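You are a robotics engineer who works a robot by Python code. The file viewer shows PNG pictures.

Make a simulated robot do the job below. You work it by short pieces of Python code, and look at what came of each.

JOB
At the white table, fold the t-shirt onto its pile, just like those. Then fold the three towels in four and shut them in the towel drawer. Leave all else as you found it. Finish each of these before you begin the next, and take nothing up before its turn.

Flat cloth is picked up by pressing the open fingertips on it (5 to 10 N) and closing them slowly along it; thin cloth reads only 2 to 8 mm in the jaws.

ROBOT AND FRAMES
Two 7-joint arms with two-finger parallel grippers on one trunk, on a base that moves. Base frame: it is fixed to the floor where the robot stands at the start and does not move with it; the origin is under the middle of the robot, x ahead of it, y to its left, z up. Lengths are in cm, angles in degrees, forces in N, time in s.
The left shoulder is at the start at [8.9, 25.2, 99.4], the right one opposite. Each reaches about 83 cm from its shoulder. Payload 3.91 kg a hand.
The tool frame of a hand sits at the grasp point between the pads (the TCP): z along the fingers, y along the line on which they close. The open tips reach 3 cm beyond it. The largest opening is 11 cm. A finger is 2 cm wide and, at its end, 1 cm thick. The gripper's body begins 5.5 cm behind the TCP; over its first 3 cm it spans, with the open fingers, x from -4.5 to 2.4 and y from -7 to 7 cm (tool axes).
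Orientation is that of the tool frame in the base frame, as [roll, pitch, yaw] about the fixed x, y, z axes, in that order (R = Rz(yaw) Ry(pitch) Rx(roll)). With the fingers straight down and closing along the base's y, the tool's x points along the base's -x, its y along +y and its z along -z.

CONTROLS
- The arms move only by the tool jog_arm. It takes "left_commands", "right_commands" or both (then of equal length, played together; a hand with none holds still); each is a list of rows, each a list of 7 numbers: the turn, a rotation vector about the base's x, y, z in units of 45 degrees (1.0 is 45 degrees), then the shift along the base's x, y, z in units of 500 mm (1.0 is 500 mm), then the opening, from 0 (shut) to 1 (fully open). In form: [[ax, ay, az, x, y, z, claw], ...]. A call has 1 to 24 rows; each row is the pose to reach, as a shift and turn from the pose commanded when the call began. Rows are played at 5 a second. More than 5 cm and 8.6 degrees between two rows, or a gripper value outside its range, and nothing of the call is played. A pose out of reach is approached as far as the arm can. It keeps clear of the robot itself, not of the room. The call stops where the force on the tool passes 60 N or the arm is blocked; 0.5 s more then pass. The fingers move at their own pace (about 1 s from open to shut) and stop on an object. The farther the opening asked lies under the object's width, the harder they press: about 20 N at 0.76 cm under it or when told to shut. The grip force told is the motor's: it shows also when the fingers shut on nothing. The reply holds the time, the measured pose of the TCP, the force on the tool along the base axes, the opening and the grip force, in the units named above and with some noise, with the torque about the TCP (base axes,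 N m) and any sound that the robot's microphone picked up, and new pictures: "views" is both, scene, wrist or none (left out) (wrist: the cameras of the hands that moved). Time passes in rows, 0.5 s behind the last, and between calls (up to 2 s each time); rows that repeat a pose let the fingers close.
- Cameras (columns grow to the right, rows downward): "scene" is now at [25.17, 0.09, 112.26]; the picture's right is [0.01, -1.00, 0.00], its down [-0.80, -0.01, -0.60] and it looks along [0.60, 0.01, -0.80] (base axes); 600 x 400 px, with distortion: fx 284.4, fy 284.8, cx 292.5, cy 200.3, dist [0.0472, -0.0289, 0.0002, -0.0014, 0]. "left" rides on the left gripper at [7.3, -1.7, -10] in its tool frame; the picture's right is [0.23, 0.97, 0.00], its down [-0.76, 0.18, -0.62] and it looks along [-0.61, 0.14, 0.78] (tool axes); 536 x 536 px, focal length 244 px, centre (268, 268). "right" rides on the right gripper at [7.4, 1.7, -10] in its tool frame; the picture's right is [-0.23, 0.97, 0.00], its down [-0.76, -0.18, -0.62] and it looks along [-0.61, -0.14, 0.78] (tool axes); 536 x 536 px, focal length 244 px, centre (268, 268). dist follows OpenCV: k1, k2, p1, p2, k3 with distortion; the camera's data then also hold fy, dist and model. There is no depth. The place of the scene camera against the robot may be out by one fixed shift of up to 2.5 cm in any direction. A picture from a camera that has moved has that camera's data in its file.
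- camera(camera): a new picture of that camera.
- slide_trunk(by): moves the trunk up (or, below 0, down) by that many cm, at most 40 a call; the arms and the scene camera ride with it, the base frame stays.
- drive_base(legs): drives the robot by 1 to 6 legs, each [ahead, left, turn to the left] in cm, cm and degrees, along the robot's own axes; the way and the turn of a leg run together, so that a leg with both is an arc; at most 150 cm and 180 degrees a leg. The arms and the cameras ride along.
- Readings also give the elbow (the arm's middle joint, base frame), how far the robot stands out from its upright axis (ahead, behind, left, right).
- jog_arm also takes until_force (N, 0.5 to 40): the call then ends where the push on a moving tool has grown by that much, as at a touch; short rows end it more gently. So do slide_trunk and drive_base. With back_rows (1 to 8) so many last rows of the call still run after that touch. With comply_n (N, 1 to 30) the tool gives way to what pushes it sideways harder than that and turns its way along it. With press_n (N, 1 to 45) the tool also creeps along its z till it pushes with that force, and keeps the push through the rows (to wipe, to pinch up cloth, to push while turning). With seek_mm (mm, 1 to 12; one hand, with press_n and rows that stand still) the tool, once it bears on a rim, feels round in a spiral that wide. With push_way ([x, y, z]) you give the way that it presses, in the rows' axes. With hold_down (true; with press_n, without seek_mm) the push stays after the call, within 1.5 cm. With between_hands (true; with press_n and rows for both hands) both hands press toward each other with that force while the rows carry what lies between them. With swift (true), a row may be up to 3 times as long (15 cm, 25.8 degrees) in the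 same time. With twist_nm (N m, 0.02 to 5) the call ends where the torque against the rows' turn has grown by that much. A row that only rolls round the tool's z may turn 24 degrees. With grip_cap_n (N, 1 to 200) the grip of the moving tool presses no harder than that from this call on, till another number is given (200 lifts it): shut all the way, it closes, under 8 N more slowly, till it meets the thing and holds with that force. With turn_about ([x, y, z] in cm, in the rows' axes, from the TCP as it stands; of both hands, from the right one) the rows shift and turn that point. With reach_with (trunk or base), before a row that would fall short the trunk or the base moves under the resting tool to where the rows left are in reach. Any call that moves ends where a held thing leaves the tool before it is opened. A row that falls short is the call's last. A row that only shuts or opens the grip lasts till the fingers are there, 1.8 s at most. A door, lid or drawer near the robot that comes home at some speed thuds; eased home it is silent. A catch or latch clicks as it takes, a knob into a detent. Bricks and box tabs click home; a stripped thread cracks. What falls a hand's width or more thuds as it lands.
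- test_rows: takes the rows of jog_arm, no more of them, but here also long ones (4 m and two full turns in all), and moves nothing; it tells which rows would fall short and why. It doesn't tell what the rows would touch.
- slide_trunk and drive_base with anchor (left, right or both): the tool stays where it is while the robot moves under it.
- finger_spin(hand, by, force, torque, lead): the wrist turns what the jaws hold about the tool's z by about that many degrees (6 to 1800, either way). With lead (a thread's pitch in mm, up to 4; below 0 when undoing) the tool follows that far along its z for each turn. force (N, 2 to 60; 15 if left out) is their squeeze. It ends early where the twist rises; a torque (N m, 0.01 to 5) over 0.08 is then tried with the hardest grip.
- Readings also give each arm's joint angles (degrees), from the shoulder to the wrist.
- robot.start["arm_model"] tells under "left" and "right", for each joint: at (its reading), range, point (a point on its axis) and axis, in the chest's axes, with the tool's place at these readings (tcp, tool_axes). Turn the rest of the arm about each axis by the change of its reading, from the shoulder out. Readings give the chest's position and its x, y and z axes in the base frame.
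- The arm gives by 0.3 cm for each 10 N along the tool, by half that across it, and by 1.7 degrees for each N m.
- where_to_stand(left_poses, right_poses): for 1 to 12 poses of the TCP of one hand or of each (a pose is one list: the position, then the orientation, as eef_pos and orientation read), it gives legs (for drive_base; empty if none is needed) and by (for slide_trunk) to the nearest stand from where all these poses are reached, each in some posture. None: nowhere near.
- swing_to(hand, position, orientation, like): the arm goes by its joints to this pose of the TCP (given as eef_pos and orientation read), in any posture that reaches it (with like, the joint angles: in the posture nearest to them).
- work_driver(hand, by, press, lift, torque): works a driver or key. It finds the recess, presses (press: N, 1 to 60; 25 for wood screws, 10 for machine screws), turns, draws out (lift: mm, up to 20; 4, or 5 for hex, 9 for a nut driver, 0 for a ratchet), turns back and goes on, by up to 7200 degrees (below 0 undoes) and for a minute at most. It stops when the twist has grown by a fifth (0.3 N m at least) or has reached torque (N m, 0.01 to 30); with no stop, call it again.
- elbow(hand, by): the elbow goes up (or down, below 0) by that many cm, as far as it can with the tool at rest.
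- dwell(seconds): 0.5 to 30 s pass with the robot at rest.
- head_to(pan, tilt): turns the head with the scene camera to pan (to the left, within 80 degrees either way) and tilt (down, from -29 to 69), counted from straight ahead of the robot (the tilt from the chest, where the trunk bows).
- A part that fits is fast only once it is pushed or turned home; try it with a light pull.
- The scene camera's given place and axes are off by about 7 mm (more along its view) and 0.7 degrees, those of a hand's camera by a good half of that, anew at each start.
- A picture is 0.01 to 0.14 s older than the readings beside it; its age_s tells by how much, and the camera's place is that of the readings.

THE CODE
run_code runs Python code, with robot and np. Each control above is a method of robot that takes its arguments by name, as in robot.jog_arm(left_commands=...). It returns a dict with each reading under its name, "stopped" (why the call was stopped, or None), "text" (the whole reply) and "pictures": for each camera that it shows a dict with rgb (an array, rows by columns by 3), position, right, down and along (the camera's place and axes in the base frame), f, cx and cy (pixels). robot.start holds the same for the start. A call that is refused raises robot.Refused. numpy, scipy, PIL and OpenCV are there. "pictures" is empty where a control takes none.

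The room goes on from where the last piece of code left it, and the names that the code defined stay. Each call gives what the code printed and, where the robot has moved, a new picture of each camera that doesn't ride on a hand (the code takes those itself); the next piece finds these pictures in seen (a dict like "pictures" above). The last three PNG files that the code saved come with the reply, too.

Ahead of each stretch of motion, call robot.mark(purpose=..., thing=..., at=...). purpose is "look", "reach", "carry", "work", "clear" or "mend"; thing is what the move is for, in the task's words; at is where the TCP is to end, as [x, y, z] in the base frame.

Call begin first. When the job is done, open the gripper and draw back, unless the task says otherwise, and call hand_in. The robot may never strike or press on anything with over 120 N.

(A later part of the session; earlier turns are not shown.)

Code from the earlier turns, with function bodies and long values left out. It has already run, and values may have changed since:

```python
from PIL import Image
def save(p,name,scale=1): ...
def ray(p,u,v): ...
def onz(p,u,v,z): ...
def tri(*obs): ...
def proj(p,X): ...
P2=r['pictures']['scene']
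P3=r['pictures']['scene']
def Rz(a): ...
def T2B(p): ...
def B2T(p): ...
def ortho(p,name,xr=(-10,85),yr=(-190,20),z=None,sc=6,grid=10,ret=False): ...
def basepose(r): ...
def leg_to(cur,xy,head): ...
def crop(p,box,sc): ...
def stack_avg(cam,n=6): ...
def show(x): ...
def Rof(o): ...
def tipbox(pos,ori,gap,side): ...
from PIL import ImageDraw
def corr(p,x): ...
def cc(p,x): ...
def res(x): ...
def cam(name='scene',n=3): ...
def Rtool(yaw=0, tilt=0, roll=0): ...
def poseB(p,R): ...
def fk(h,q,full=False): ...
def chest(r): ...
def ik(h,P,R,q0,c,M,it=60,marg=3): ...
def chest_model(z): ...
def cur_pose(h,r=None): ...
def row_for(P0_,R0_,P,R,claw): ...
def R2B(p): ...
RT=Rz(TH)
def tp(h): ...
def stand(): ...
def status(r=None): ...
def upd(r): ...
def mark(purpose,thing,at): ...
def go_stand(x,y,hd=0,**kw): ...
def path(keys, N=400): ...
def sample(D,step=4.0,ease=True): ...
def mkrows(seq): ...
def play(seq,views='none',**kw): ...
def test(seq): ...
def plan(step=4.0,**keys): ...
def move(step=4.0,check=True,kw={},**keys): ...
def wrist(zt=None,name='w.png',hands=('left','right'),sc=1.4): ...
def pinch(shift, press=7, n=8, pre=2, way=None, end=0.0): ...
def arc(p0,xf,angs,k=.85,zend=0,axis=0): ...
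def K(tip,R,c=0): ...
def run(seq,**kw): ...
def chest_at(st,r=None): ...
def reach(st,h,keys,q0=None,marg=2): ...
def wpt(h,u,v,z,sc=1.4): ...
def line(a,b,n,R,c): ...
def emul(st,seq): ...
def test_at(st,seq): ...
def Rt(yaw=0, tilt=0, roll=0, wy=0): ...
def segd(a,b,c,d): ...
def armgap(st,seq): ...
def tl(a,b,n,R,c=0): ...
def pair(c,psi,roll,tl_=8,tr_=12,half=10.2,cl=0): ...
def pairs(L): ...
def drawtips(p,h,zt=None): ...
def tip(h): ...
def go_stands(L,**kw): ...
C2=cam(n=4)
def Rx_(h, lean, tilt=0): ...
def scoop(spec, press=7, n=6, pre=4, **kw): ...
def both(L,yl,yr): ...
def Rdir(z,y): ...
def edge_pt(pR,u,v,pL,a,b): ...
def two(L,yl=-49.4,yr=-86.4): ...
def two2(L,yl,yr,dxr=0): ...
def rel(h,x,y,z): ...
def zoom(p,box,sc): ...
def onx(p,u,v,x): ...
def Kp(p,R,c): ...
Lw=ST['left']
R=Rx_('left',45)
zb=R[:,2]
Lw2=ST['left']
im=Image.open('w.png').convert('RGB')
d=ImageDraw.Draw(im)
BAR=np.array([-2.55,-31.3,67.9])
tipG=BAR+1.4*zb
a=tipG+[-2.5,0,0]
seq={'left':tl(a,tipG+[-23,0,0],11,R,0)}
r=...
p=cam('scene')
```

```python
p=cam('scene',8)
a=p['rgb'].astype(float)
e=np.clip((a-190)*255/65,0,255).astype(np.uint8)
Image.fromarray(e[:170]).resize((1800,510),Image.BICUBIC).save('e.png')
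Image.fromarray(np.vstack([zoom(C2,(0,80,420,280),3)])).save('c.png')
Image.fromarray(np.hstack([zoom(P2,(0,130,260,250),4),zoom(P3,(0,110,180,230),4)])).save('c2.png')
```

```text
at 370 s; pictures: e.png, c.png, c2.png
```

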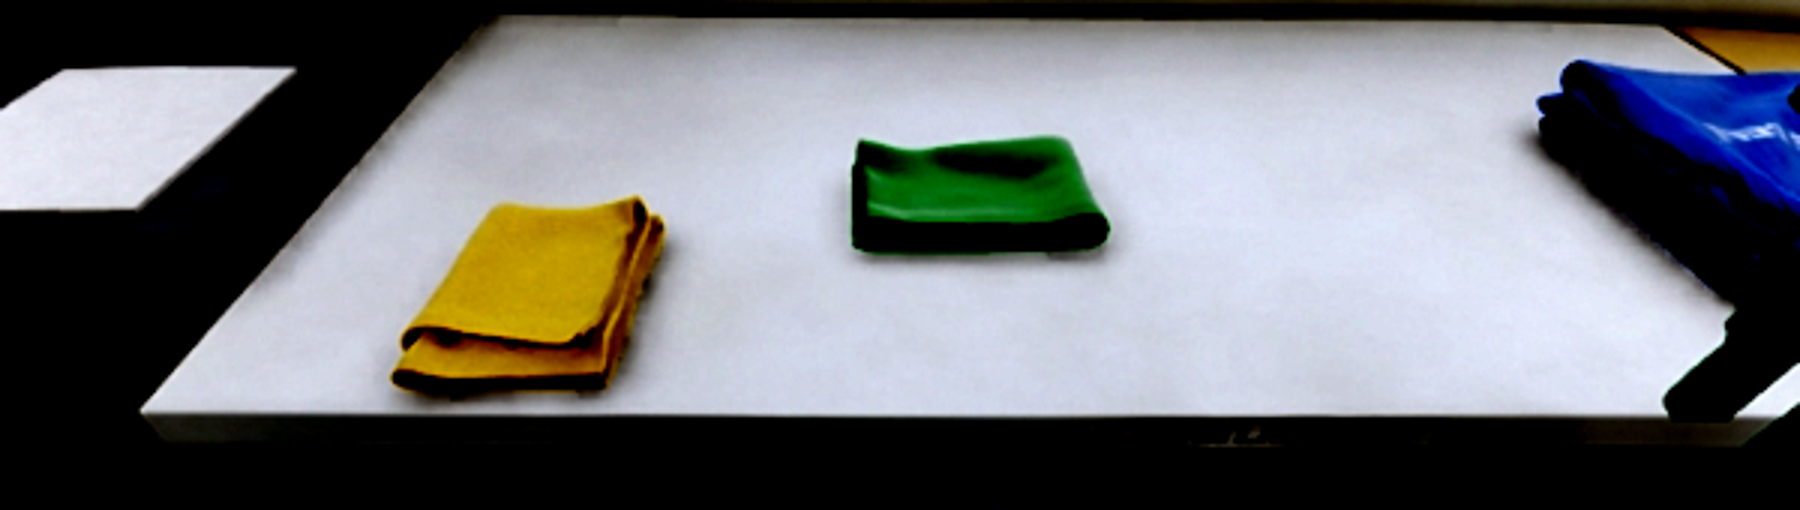

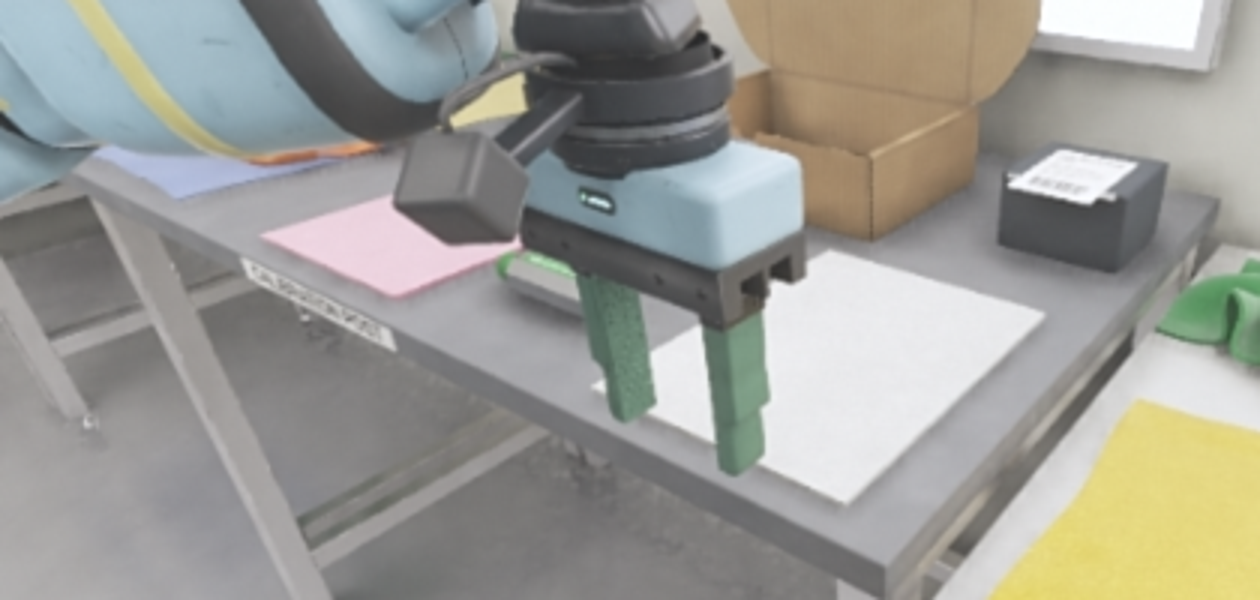

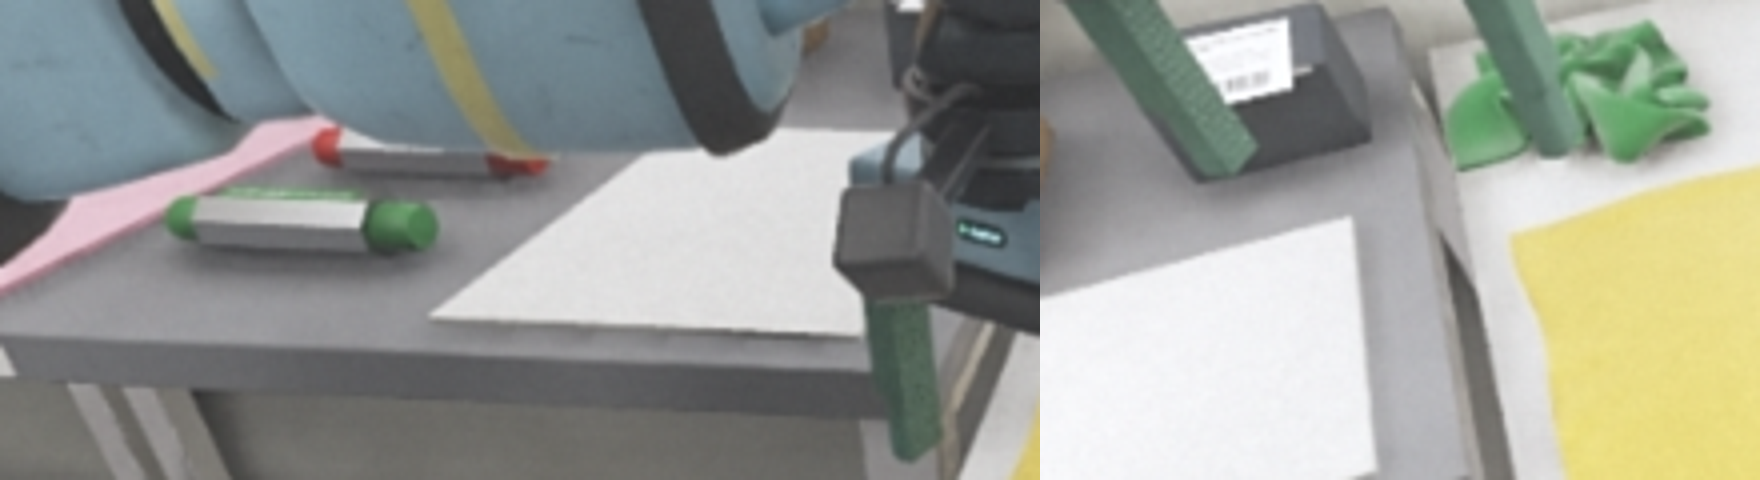

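```python
a=cam('left',3);b=cam('right',3)
Image.fromarray(np.hstack([a['rgb'],b['rgb']]).astype(np.uint8)).resize((1715,857),Image.BICUBIC).save('w.png')
ims=[]
for n in ['L0','R0','R1','L1','CL','CR','pl','pr']:
    o=globals()[n]
    if isinstance(o,dict) and 'rgb' in o:
        print(n,o['rgb'].shape,np.round(B2T(np.array(o['position'])),1),np.round(RT.T@np.array(o['along']),2));ims.append(o['rgb'])
for n,o in robot.start['pictures'].items():
    if o['rgb'].shape[0]==536: ims.append(o['rgb'])
while len(ims)%3: ims.append(np.zeros_like(ims[0]))
Image.fromarray(np.vstack([np.hstack(ims[i:i+3]) for i in range(0,len(ims),3)]).astype(np.uint8)).save('all.png')
```

```text
L0 (536, 536, 3) [ -4.3  -4.8 100.4] [ 0.61 -0.11 -0.78]
L1 (536, 536, 3) [  1.9 -87.2 125.4] [ 0.61  0.15 -0.78]
CL (536, 536, 3) [ 16.  -41.8 123.2] [ 0.57 -0.61 -0.55]
CR (536, 536, 3) [ 19.8 -81.5  93. ] [0.14 0.91 0.38]
at 370 s; pictures: w.png, all.png
```

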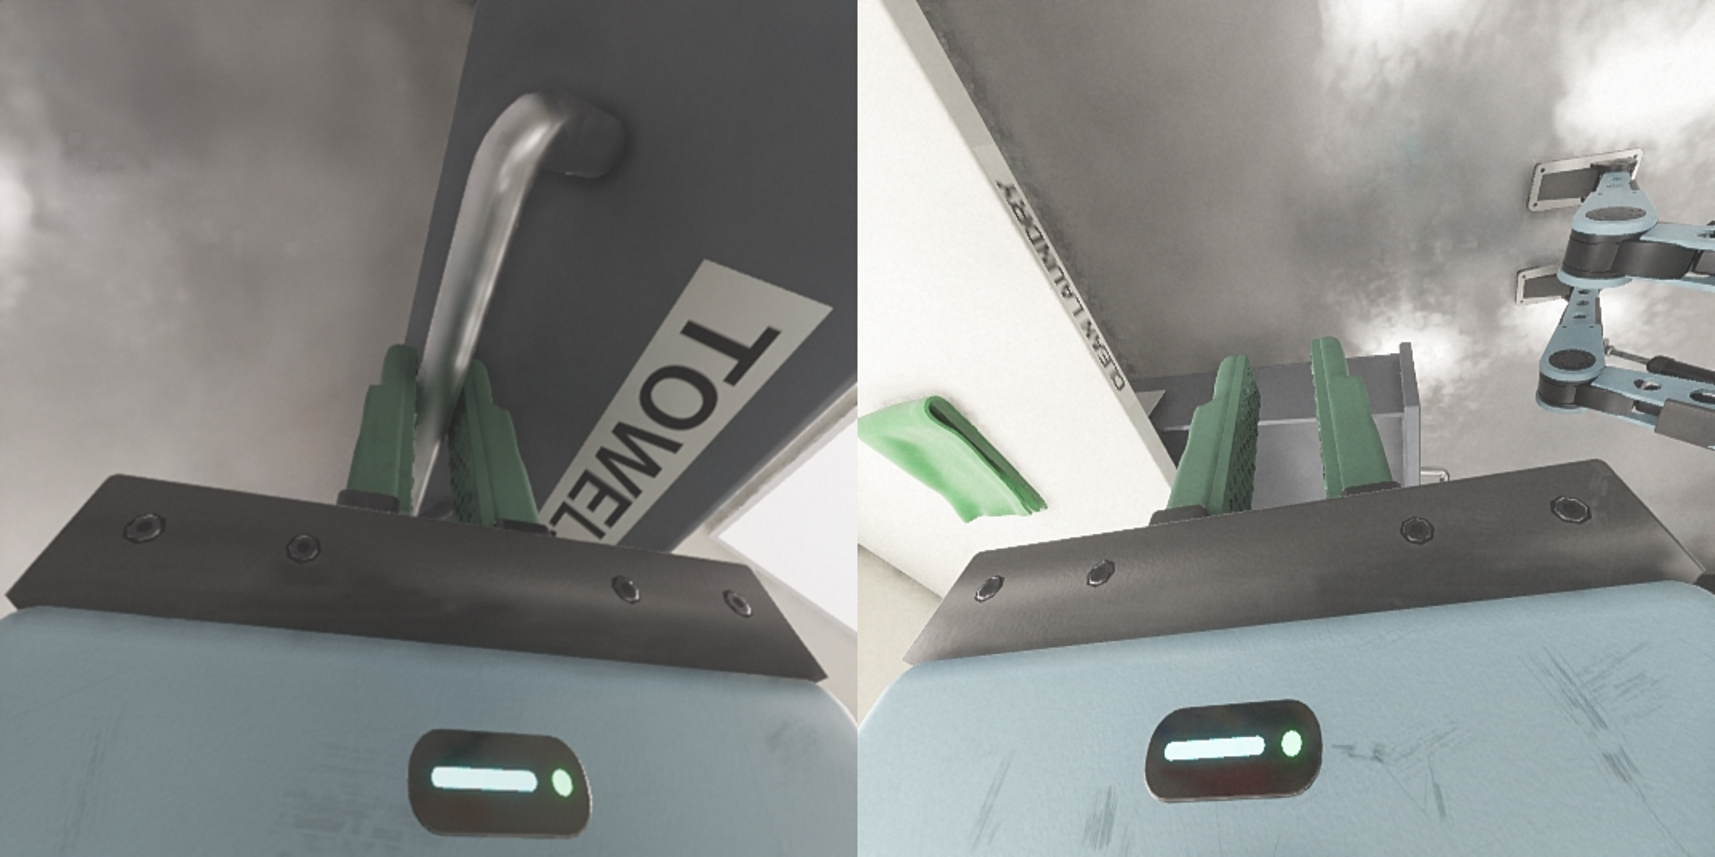

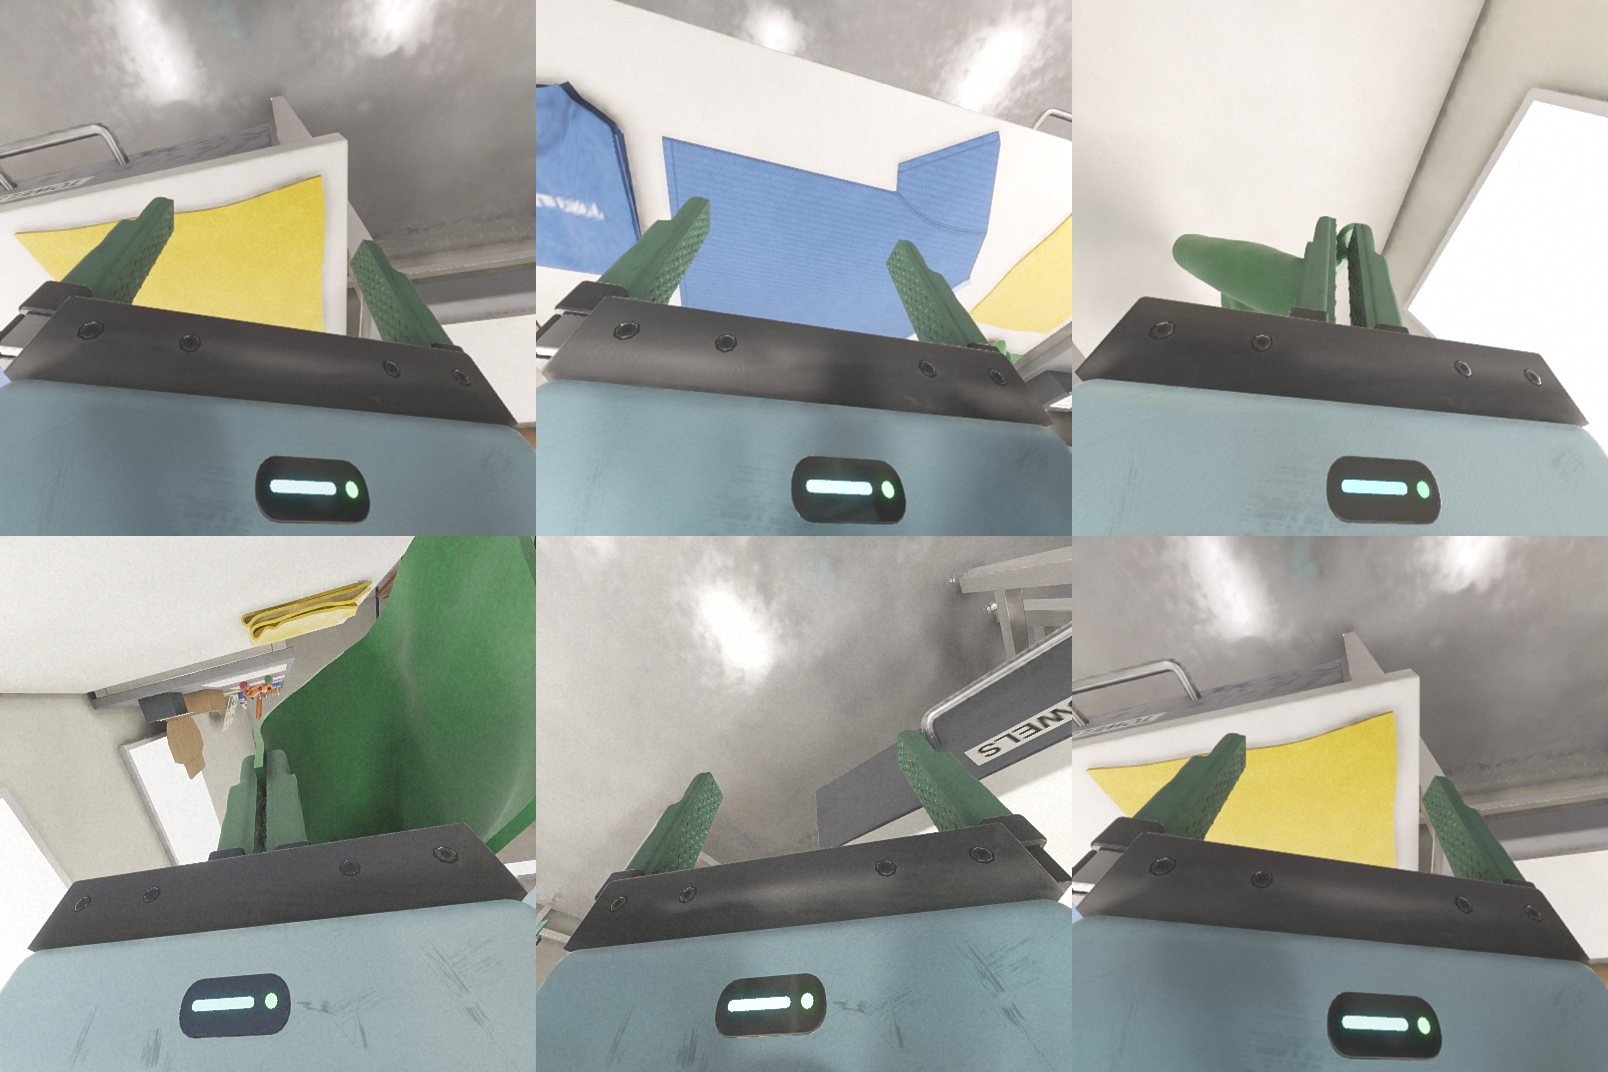

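```python
mark('clear','towel drawer handle',[-24,-27,97])
t0=tip('left');R1=tp('left')[1];z1=R1[:,2]
seq={'left':[K(t0,R1,0.26),K(t0-1.5*z1,R1,0.26),K(t0-3.5*z1,R1,0.26)]}
pre=seq['left']
r=run(seq)
if r:
    t1=tip('left')
    r=move(step=4,left=[K([t1[0]+0.3,-31,76],Rx_('left',30),0.3),K([-33,-30,84],Rx_('left',15),0.3),K([-24,-27,94],Rx_('left',5),0.4)])
status()
wrist(None,'w.png',hands=('left',),sc=2)
```

```text
3 rows; left hand would fall short: row 3 (row 3: joint 4 at its end (1 is at the shoulder); short by 1.0 cm and 0.0 degrees; the last pose is in reach with the trunk moved by 5.0 cm; with reach_with the robot looks for a place from which the rows are in reach)
NOT RUN
l p [-34.59 -31.46  69.01] zdir [ 0.71 -0.   -0.71] ydir [0.71 0.   0.71] F [ 1.49 -5.94  1.8 ] gap 1.37 gf 20.0 q [76.0, 45.0, -101.2, 139.4, -10.2, -94.6, 6.8]
r p [-24.07 -76.62  99.9 ] zdir [ 0.17  0.   -0.99] ydir [-0.99 -0.01 -0.17] F [-0.26 -0.1   0.1 ] gap 2.2 gf 0.0 q [144.7, 63.0, -89.6, 120.1, 100.1, -96.6, -32.1]
t 370.4 stand [-69.92 -47.4    0.62] chestz 105.87 stopped None {}
at 370 s; pictures: scene, w.png
```

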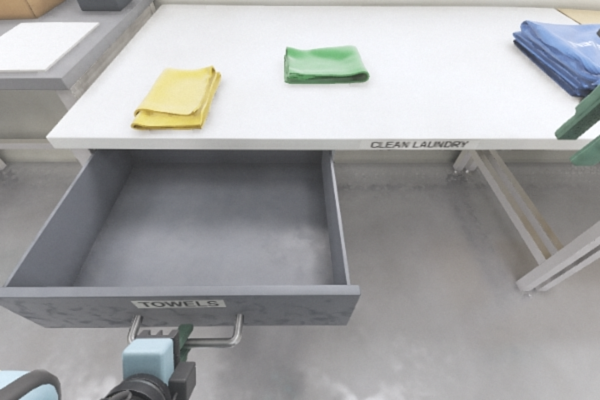

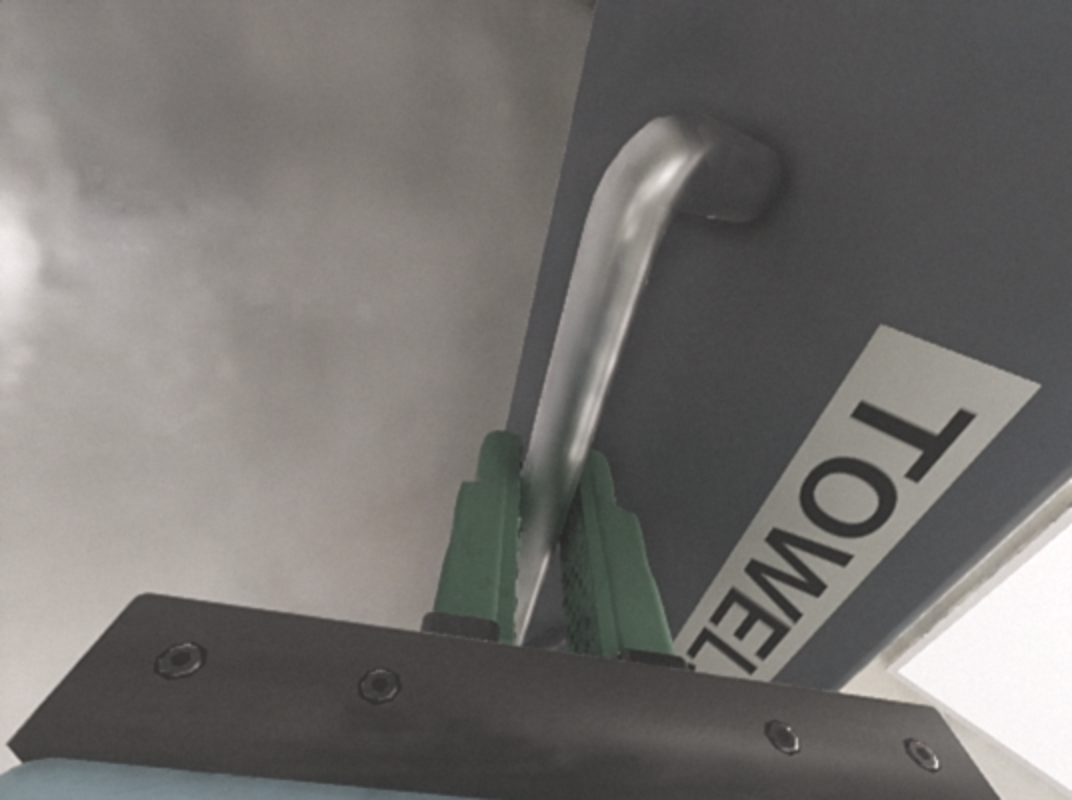

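```python
t0=tip('left');R1=tp('left')[1];z1=R1[:,2]
r=run({'left':[K(t0,R1,0.26),K(t0-1.1*z1,R1,0.26),K(t0-2.2*z1,R1,0.26)]})
if r:
    r=upd(robot.slide_trunk(by=14));status()
    r=move(step=4,left=[K([-29,-30,87],Rx_('left',28),0.3),K([-22,-27,97],Rx_('left',8),0.35)])
status()
wrist(None,'w.png',hands=('left',),sc=2)
```

```text
3 rows; every row is in reach
>> ["left joints allow a turn about the tool's z of: [220.0, -240.0]"]
l p [-36.21 -31.34  84.34] zdir [ 0.7   0.   -0.71] ydir [ 0.71 -0.01  0.7 ] F [-1.26 -0.86  0.2 ] gap 2.88 gf 0.0 q [37.1, 43.2, -69.0, 139.1, -12.7, -90.2, -16.5]
r p [-24.1  -76.52 113.79] zdir [ 0.17  0.   -0.99] ydir [-0.99 -0.01 -0.17] F [-0.28  0.35  0.2 ] gap 2.2 gf 0.0 q [102.5, 55.0, -55.3, 113.9, 88.4, -112.1, -34.3]
t 375.0 stand [-69.92 -47.4    0.62] chestz 119.96 stopped None {}
7 rows; every row is in reach
>> ["left joints allow a turn about the tool's z of: [140.0, -200.0]"]
l p [-22.51 -26.92 100.06] zdir [ 0.14 -0.   -0.99] ydir [0.99 0.   0.14] F [-0.09  0.04 -0.1 ] gap 3.78 gf 0.2 q [82.2, 39.9, -54.8, 112.6, 67.7, -108.3, -29.9]
r p [-24.15 -76.53 113.92] zdir [ 0.17  0.   -0.98] ydir [-0.98 -0.01 -0.17] F [-0.41  0.07 -0.2 ] gap 2.2 gf 0.0 q [102.6, 55.0, -55.3, 113.9, 88.5, -112.1, -34.3]
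t 376.8 stand [-69.92 -47.4    0.62] chestz 119.98 stopped None {}
at 377 s; pictures: scene, w.png
```

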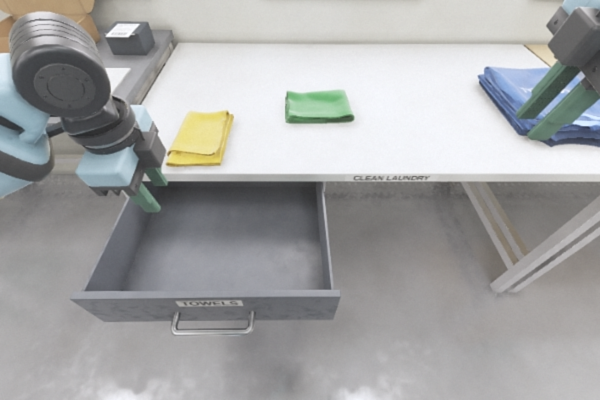

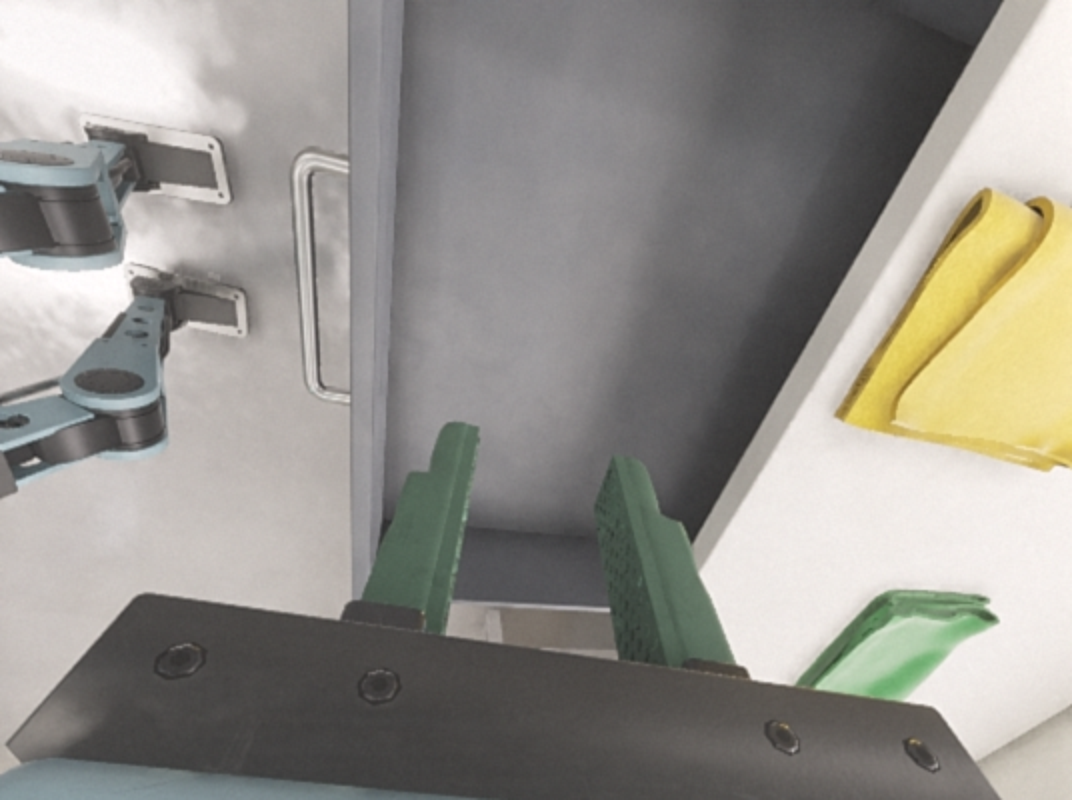

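```python
mark('look','third towel',list(tp('left')[0]))
upd(robot.head_to(pan=78,tilt=18));V1=cam('scene')
upd(robot.head_to(pan=-78,tilt=18));V2=cam('scene')
Image.fromarray(np.vstack([V1['rgb'],V2['rgb']]).astype(np.uint8)).resize((1200,1600),Image.BICUBIC).save('v.png')
```

```text
at 381 s; pictures: scene, v.png
```

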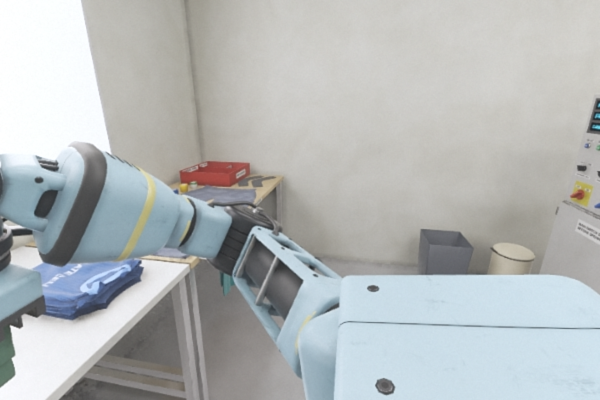

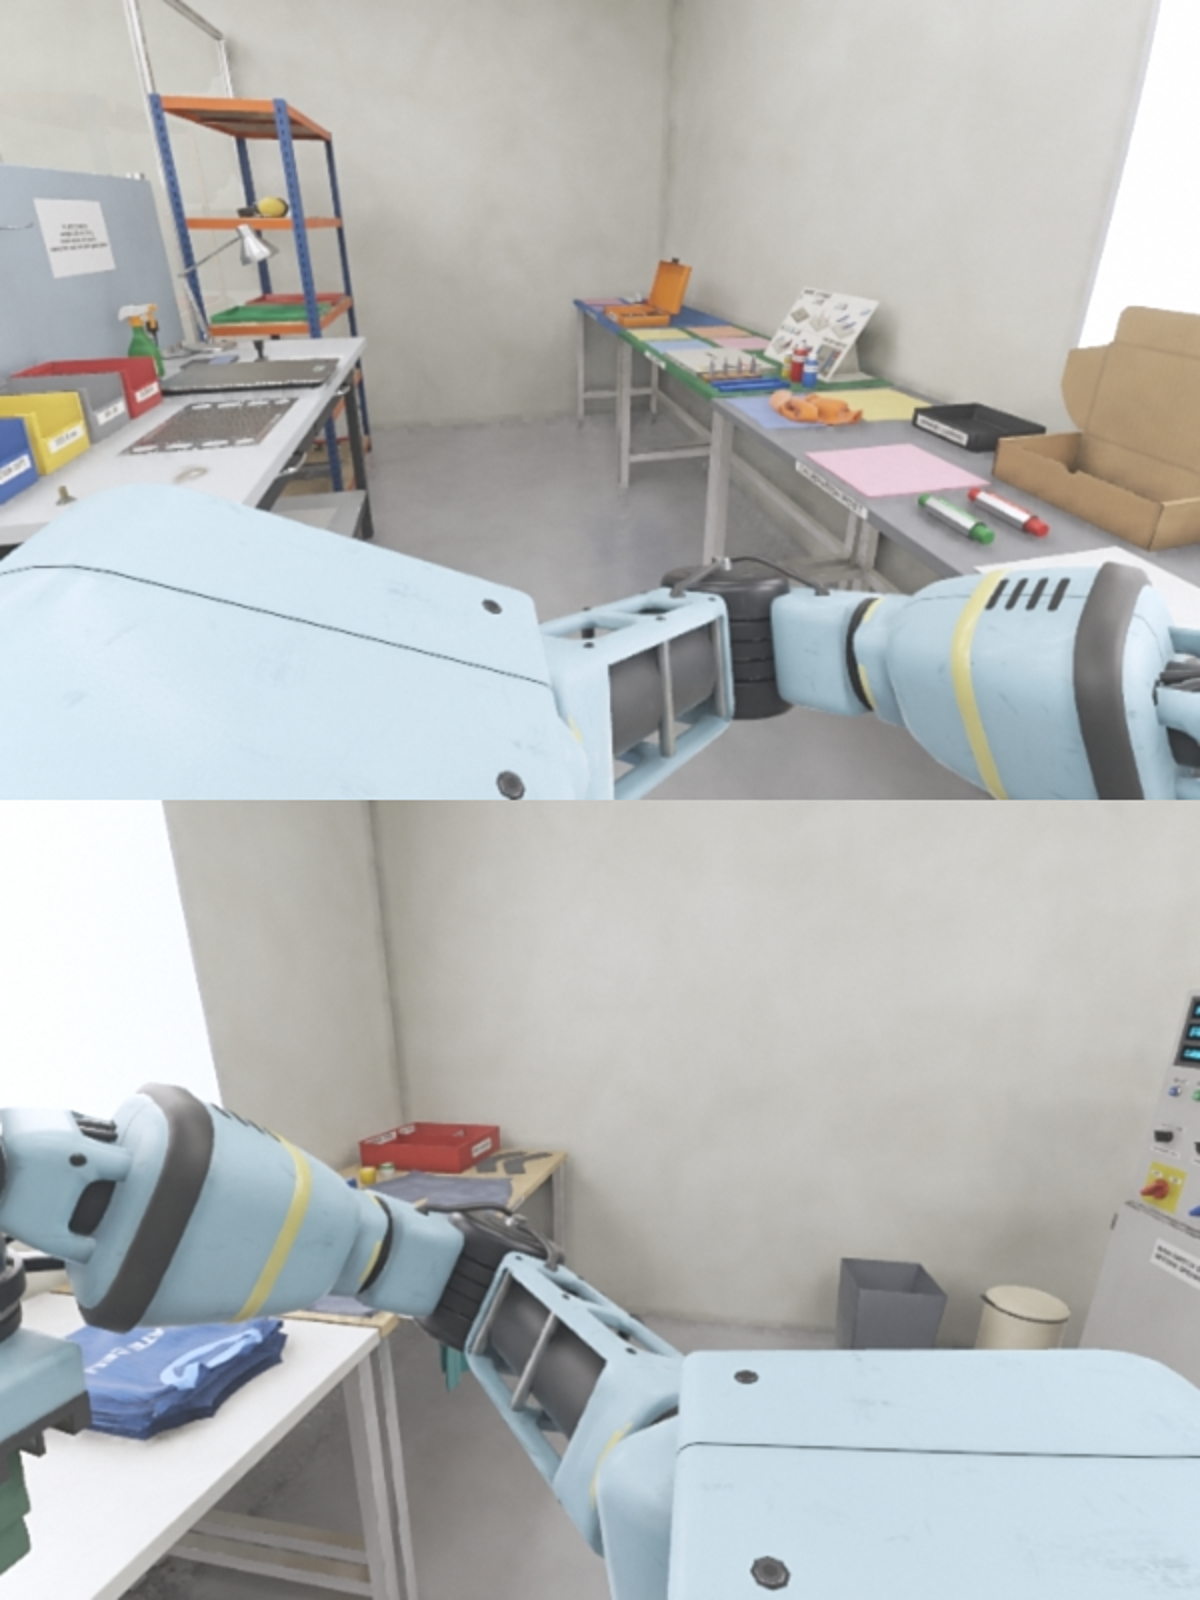

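```python
Image.fromarray(zoom(V1,(340,160,500,260),9)).save('c.png')
for uv,z in [((386,205),84),((431,207),84),((408,212),83),((400,196),85),((181,170),85),((135,252),85),((403,228),83),((495,239),83),((435,249),83)]:
    print(uv,np.round(B2T(onz(V1,*uv,z)),1))
```

```text
(386, 205) [ 27.  106.2  84. ]
(431, 207) [49.8 97.6 84. ]
(408, 212) [34.2 95.4 83. ]
(400, 196) [ 42.7 117.4  85. ]
(181, 170) [-103.   229.4   85. ]
(135, 252) [-97.6  74.4  85. ]
(403, 228) [19.1 76.4 83. ]
(495, 239) [51.2 57.4 83. ]
(435, 249) [19.6 54.7 83. ]
at 381 s; pictures: c.png
```

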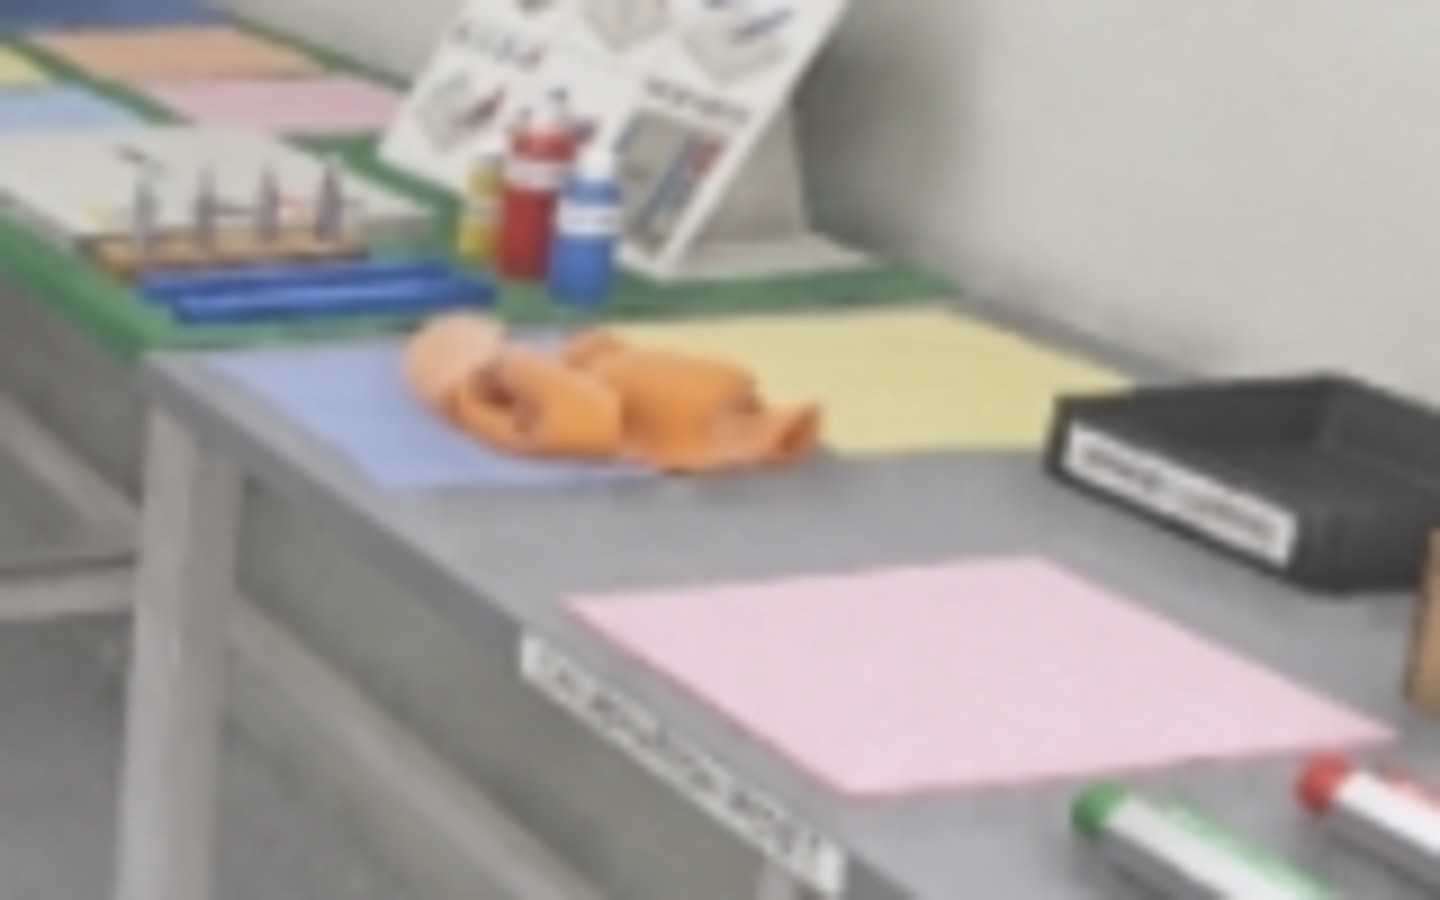

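```python
mark('reach','third towel (orange cloth on the grey table)',[24,124,100])
upd(robot.head_to(pan=0,tilt=48))
go_stands([(-59,-25,0),(-57,28,0),(-24,103,0)])
status()
p=cam('scene');save(p,'s.png',2)
wrist(None,'w.png')
```

```text
l p [ 23.55 123.53 100.1 ] zdir [ 0.14 -0.   -0.99] ydir [ 0.99 -0.01  0.14] F [-0.13 -0.05  0.  ] gap 3.78 gf 0.1 q [82.2, 39.8, -54.7, 112.6, 67.7, -108.4, -29.8]
r p [ 21.3   74.   113.95] zdir [ 0.17  0.   -0.98] ydir [-0.98  0.01 -0.17] F [-0.46  0.21 -0.1 ] gap 2.2 gf 0.0 q [102.7, 55.0, -55.3, 113.9, 88.5, -112.1, -34.3]
t 397.2 stand [-24.06 103.44  -0.28] chestz 119.96 stopped None {}
at 397 s; pictures: scene, s.png, w.png
```

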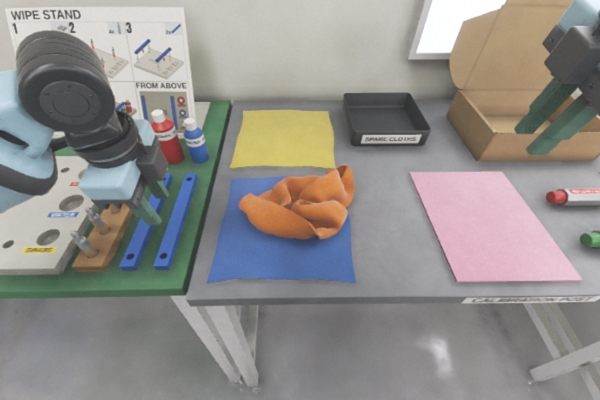

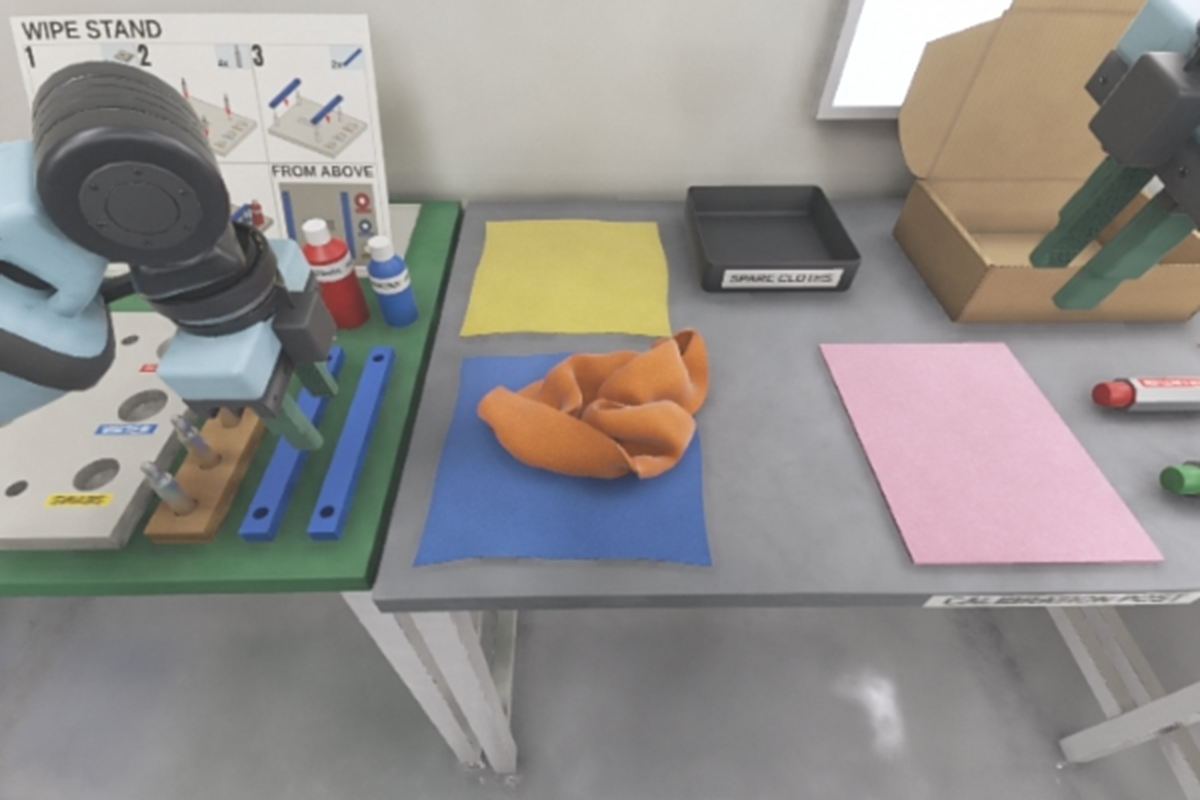

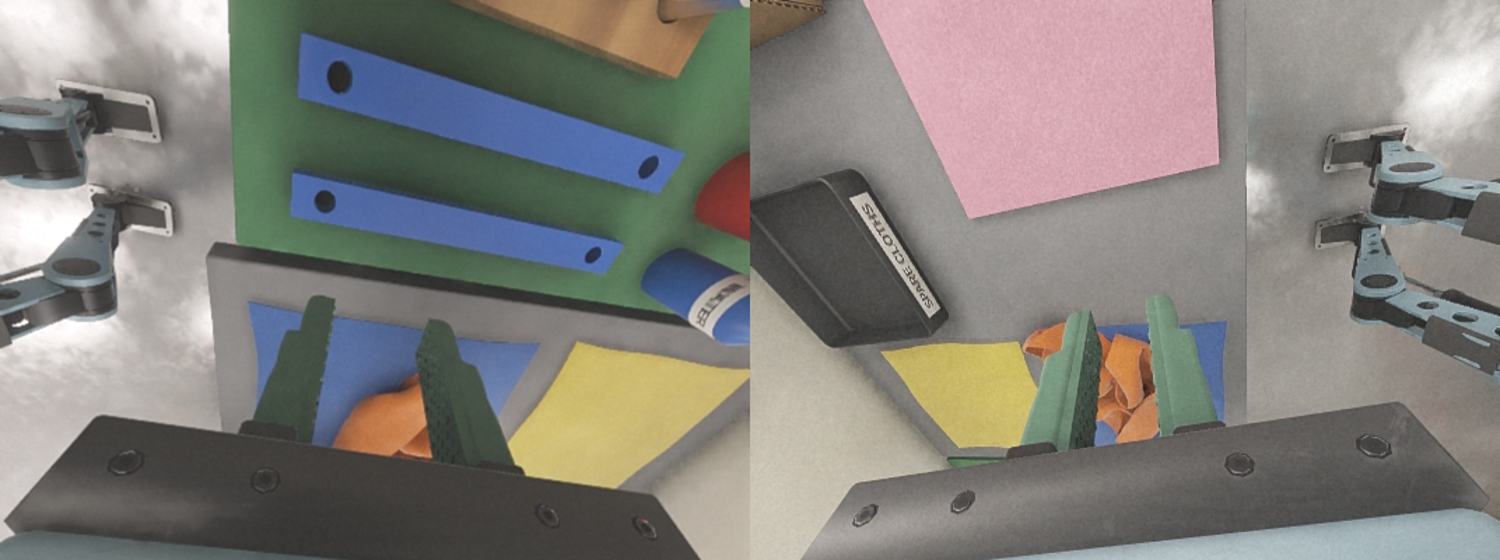

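```python
p=cam('scene',10)
ortho(p,'o.png',(15,80),(80,125),83.2,14,5)
Image.fromarray(zoom(p,(225,150,375,255),10)).save('c.png')
Image.fromarray(np.hstack([zoom(P3,(85,105,180,160),8),zoom(C2,(375,160,480,215),8)])).save('c2.png')
```

```text
at 397 s; pictures: o.png, c.png, c2.png
```

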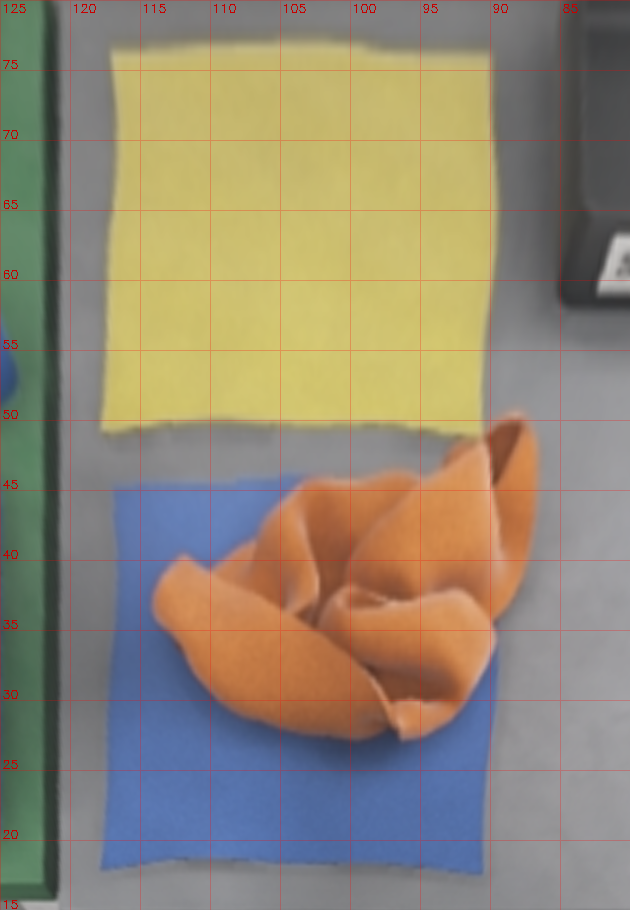

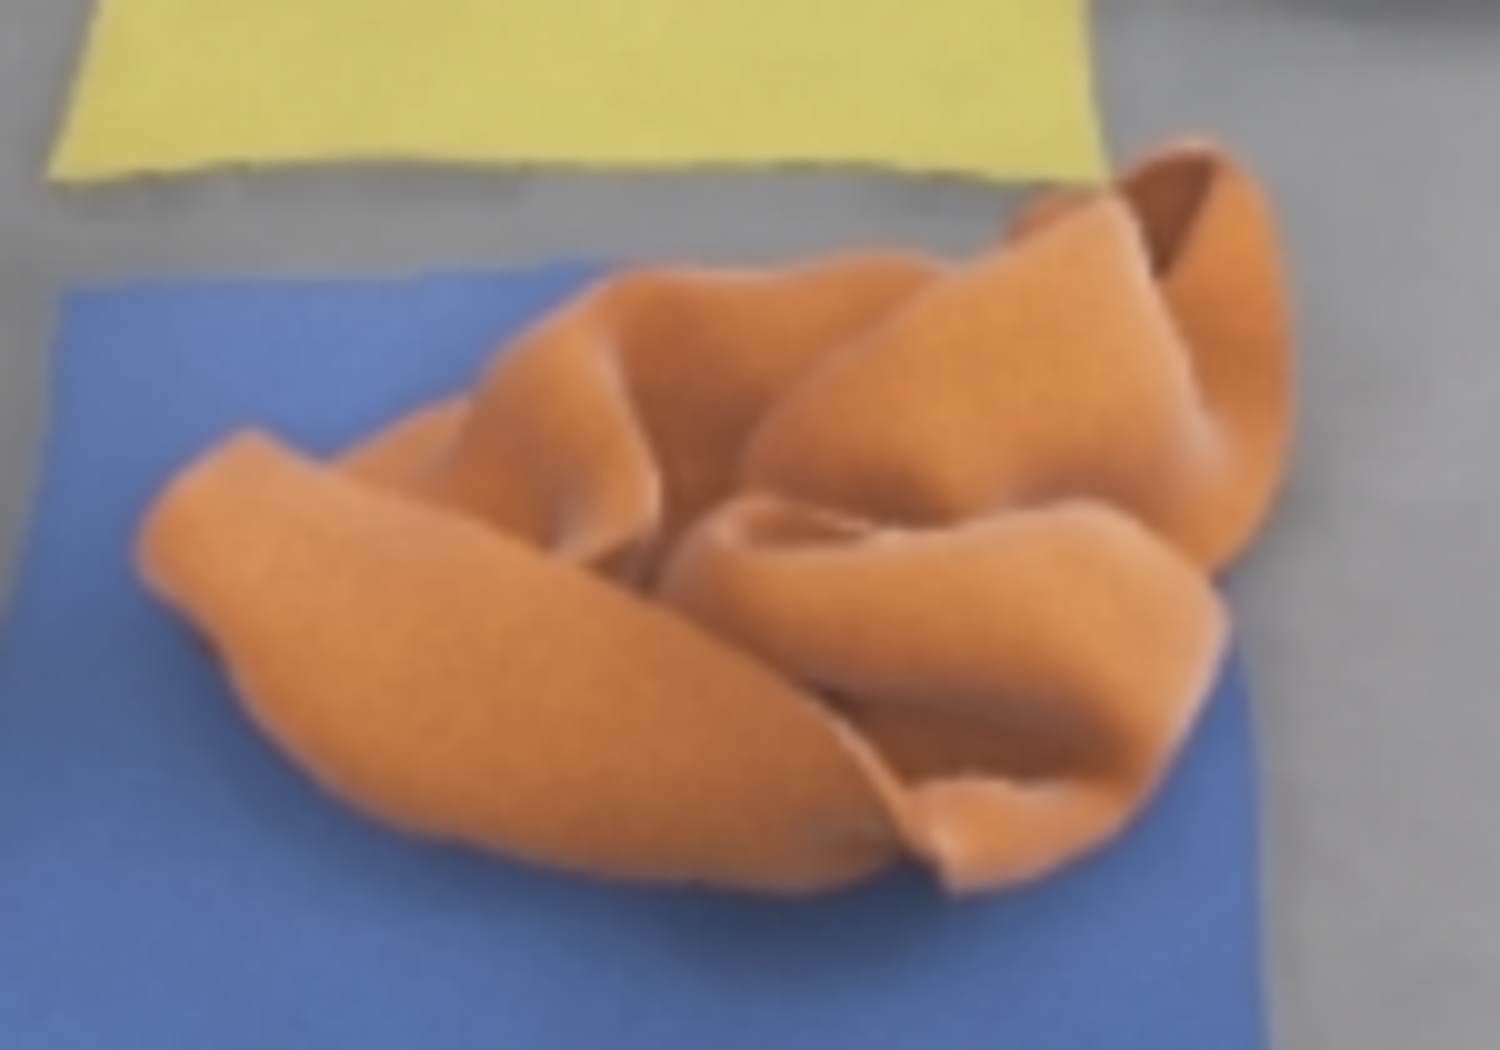

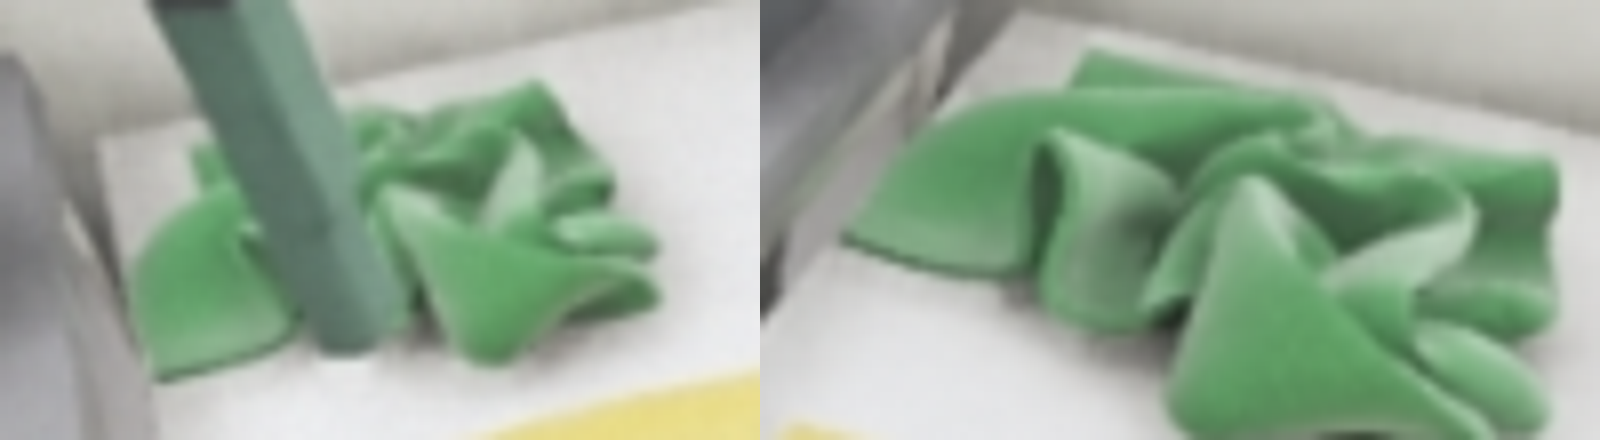

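```python
mark('reach','third towel (orange cloth)',[34,98,94.5])
r=move(step=4,right=[K([27,85,103],Rt(45,5,0),0.4),K([34,98,91.5],Rt(0,0,0),0.6)])
status()
A1=cam('right',10);save(A1,'w.png',2.4) if False else Image.fromarray(A1['rgb'][:330].astype(np.uint8)).resize((1608,990),Image.BICUBIC).save('w.png')
```

```text
13 rows; every row is in reach
>> ["right joints allow a turn about the tool's z of: [120.0, -220.0]"]
l p [ 23.54 123.46 100.12] zdir [ 0.14 -0.   -0.99] ydir [ 0.99 -0.01  0.14] F [-0.12 -0.27 -0.3 ] gap 3.78 gf 0.1 q [82.3, 39.8, -54.7, 112.6, 67.7, -108.5, -29.8]
r p [33.98 98.02 94.45] zdir [-0.01 -0.   -1.  ] ydir [ 0.  1. -0.] F [-0.37  0.39 -0.1 ] gap 6.52 gf 0.0 q [99.2, 9.9, -80.4, 64.1, 76.8, -92.1, 53.2]
t 400.2 stand [-24.06 103.41  -0.28] chestz 119.93 stopped None {}
at 400 s; pictures: scene, w.png
```

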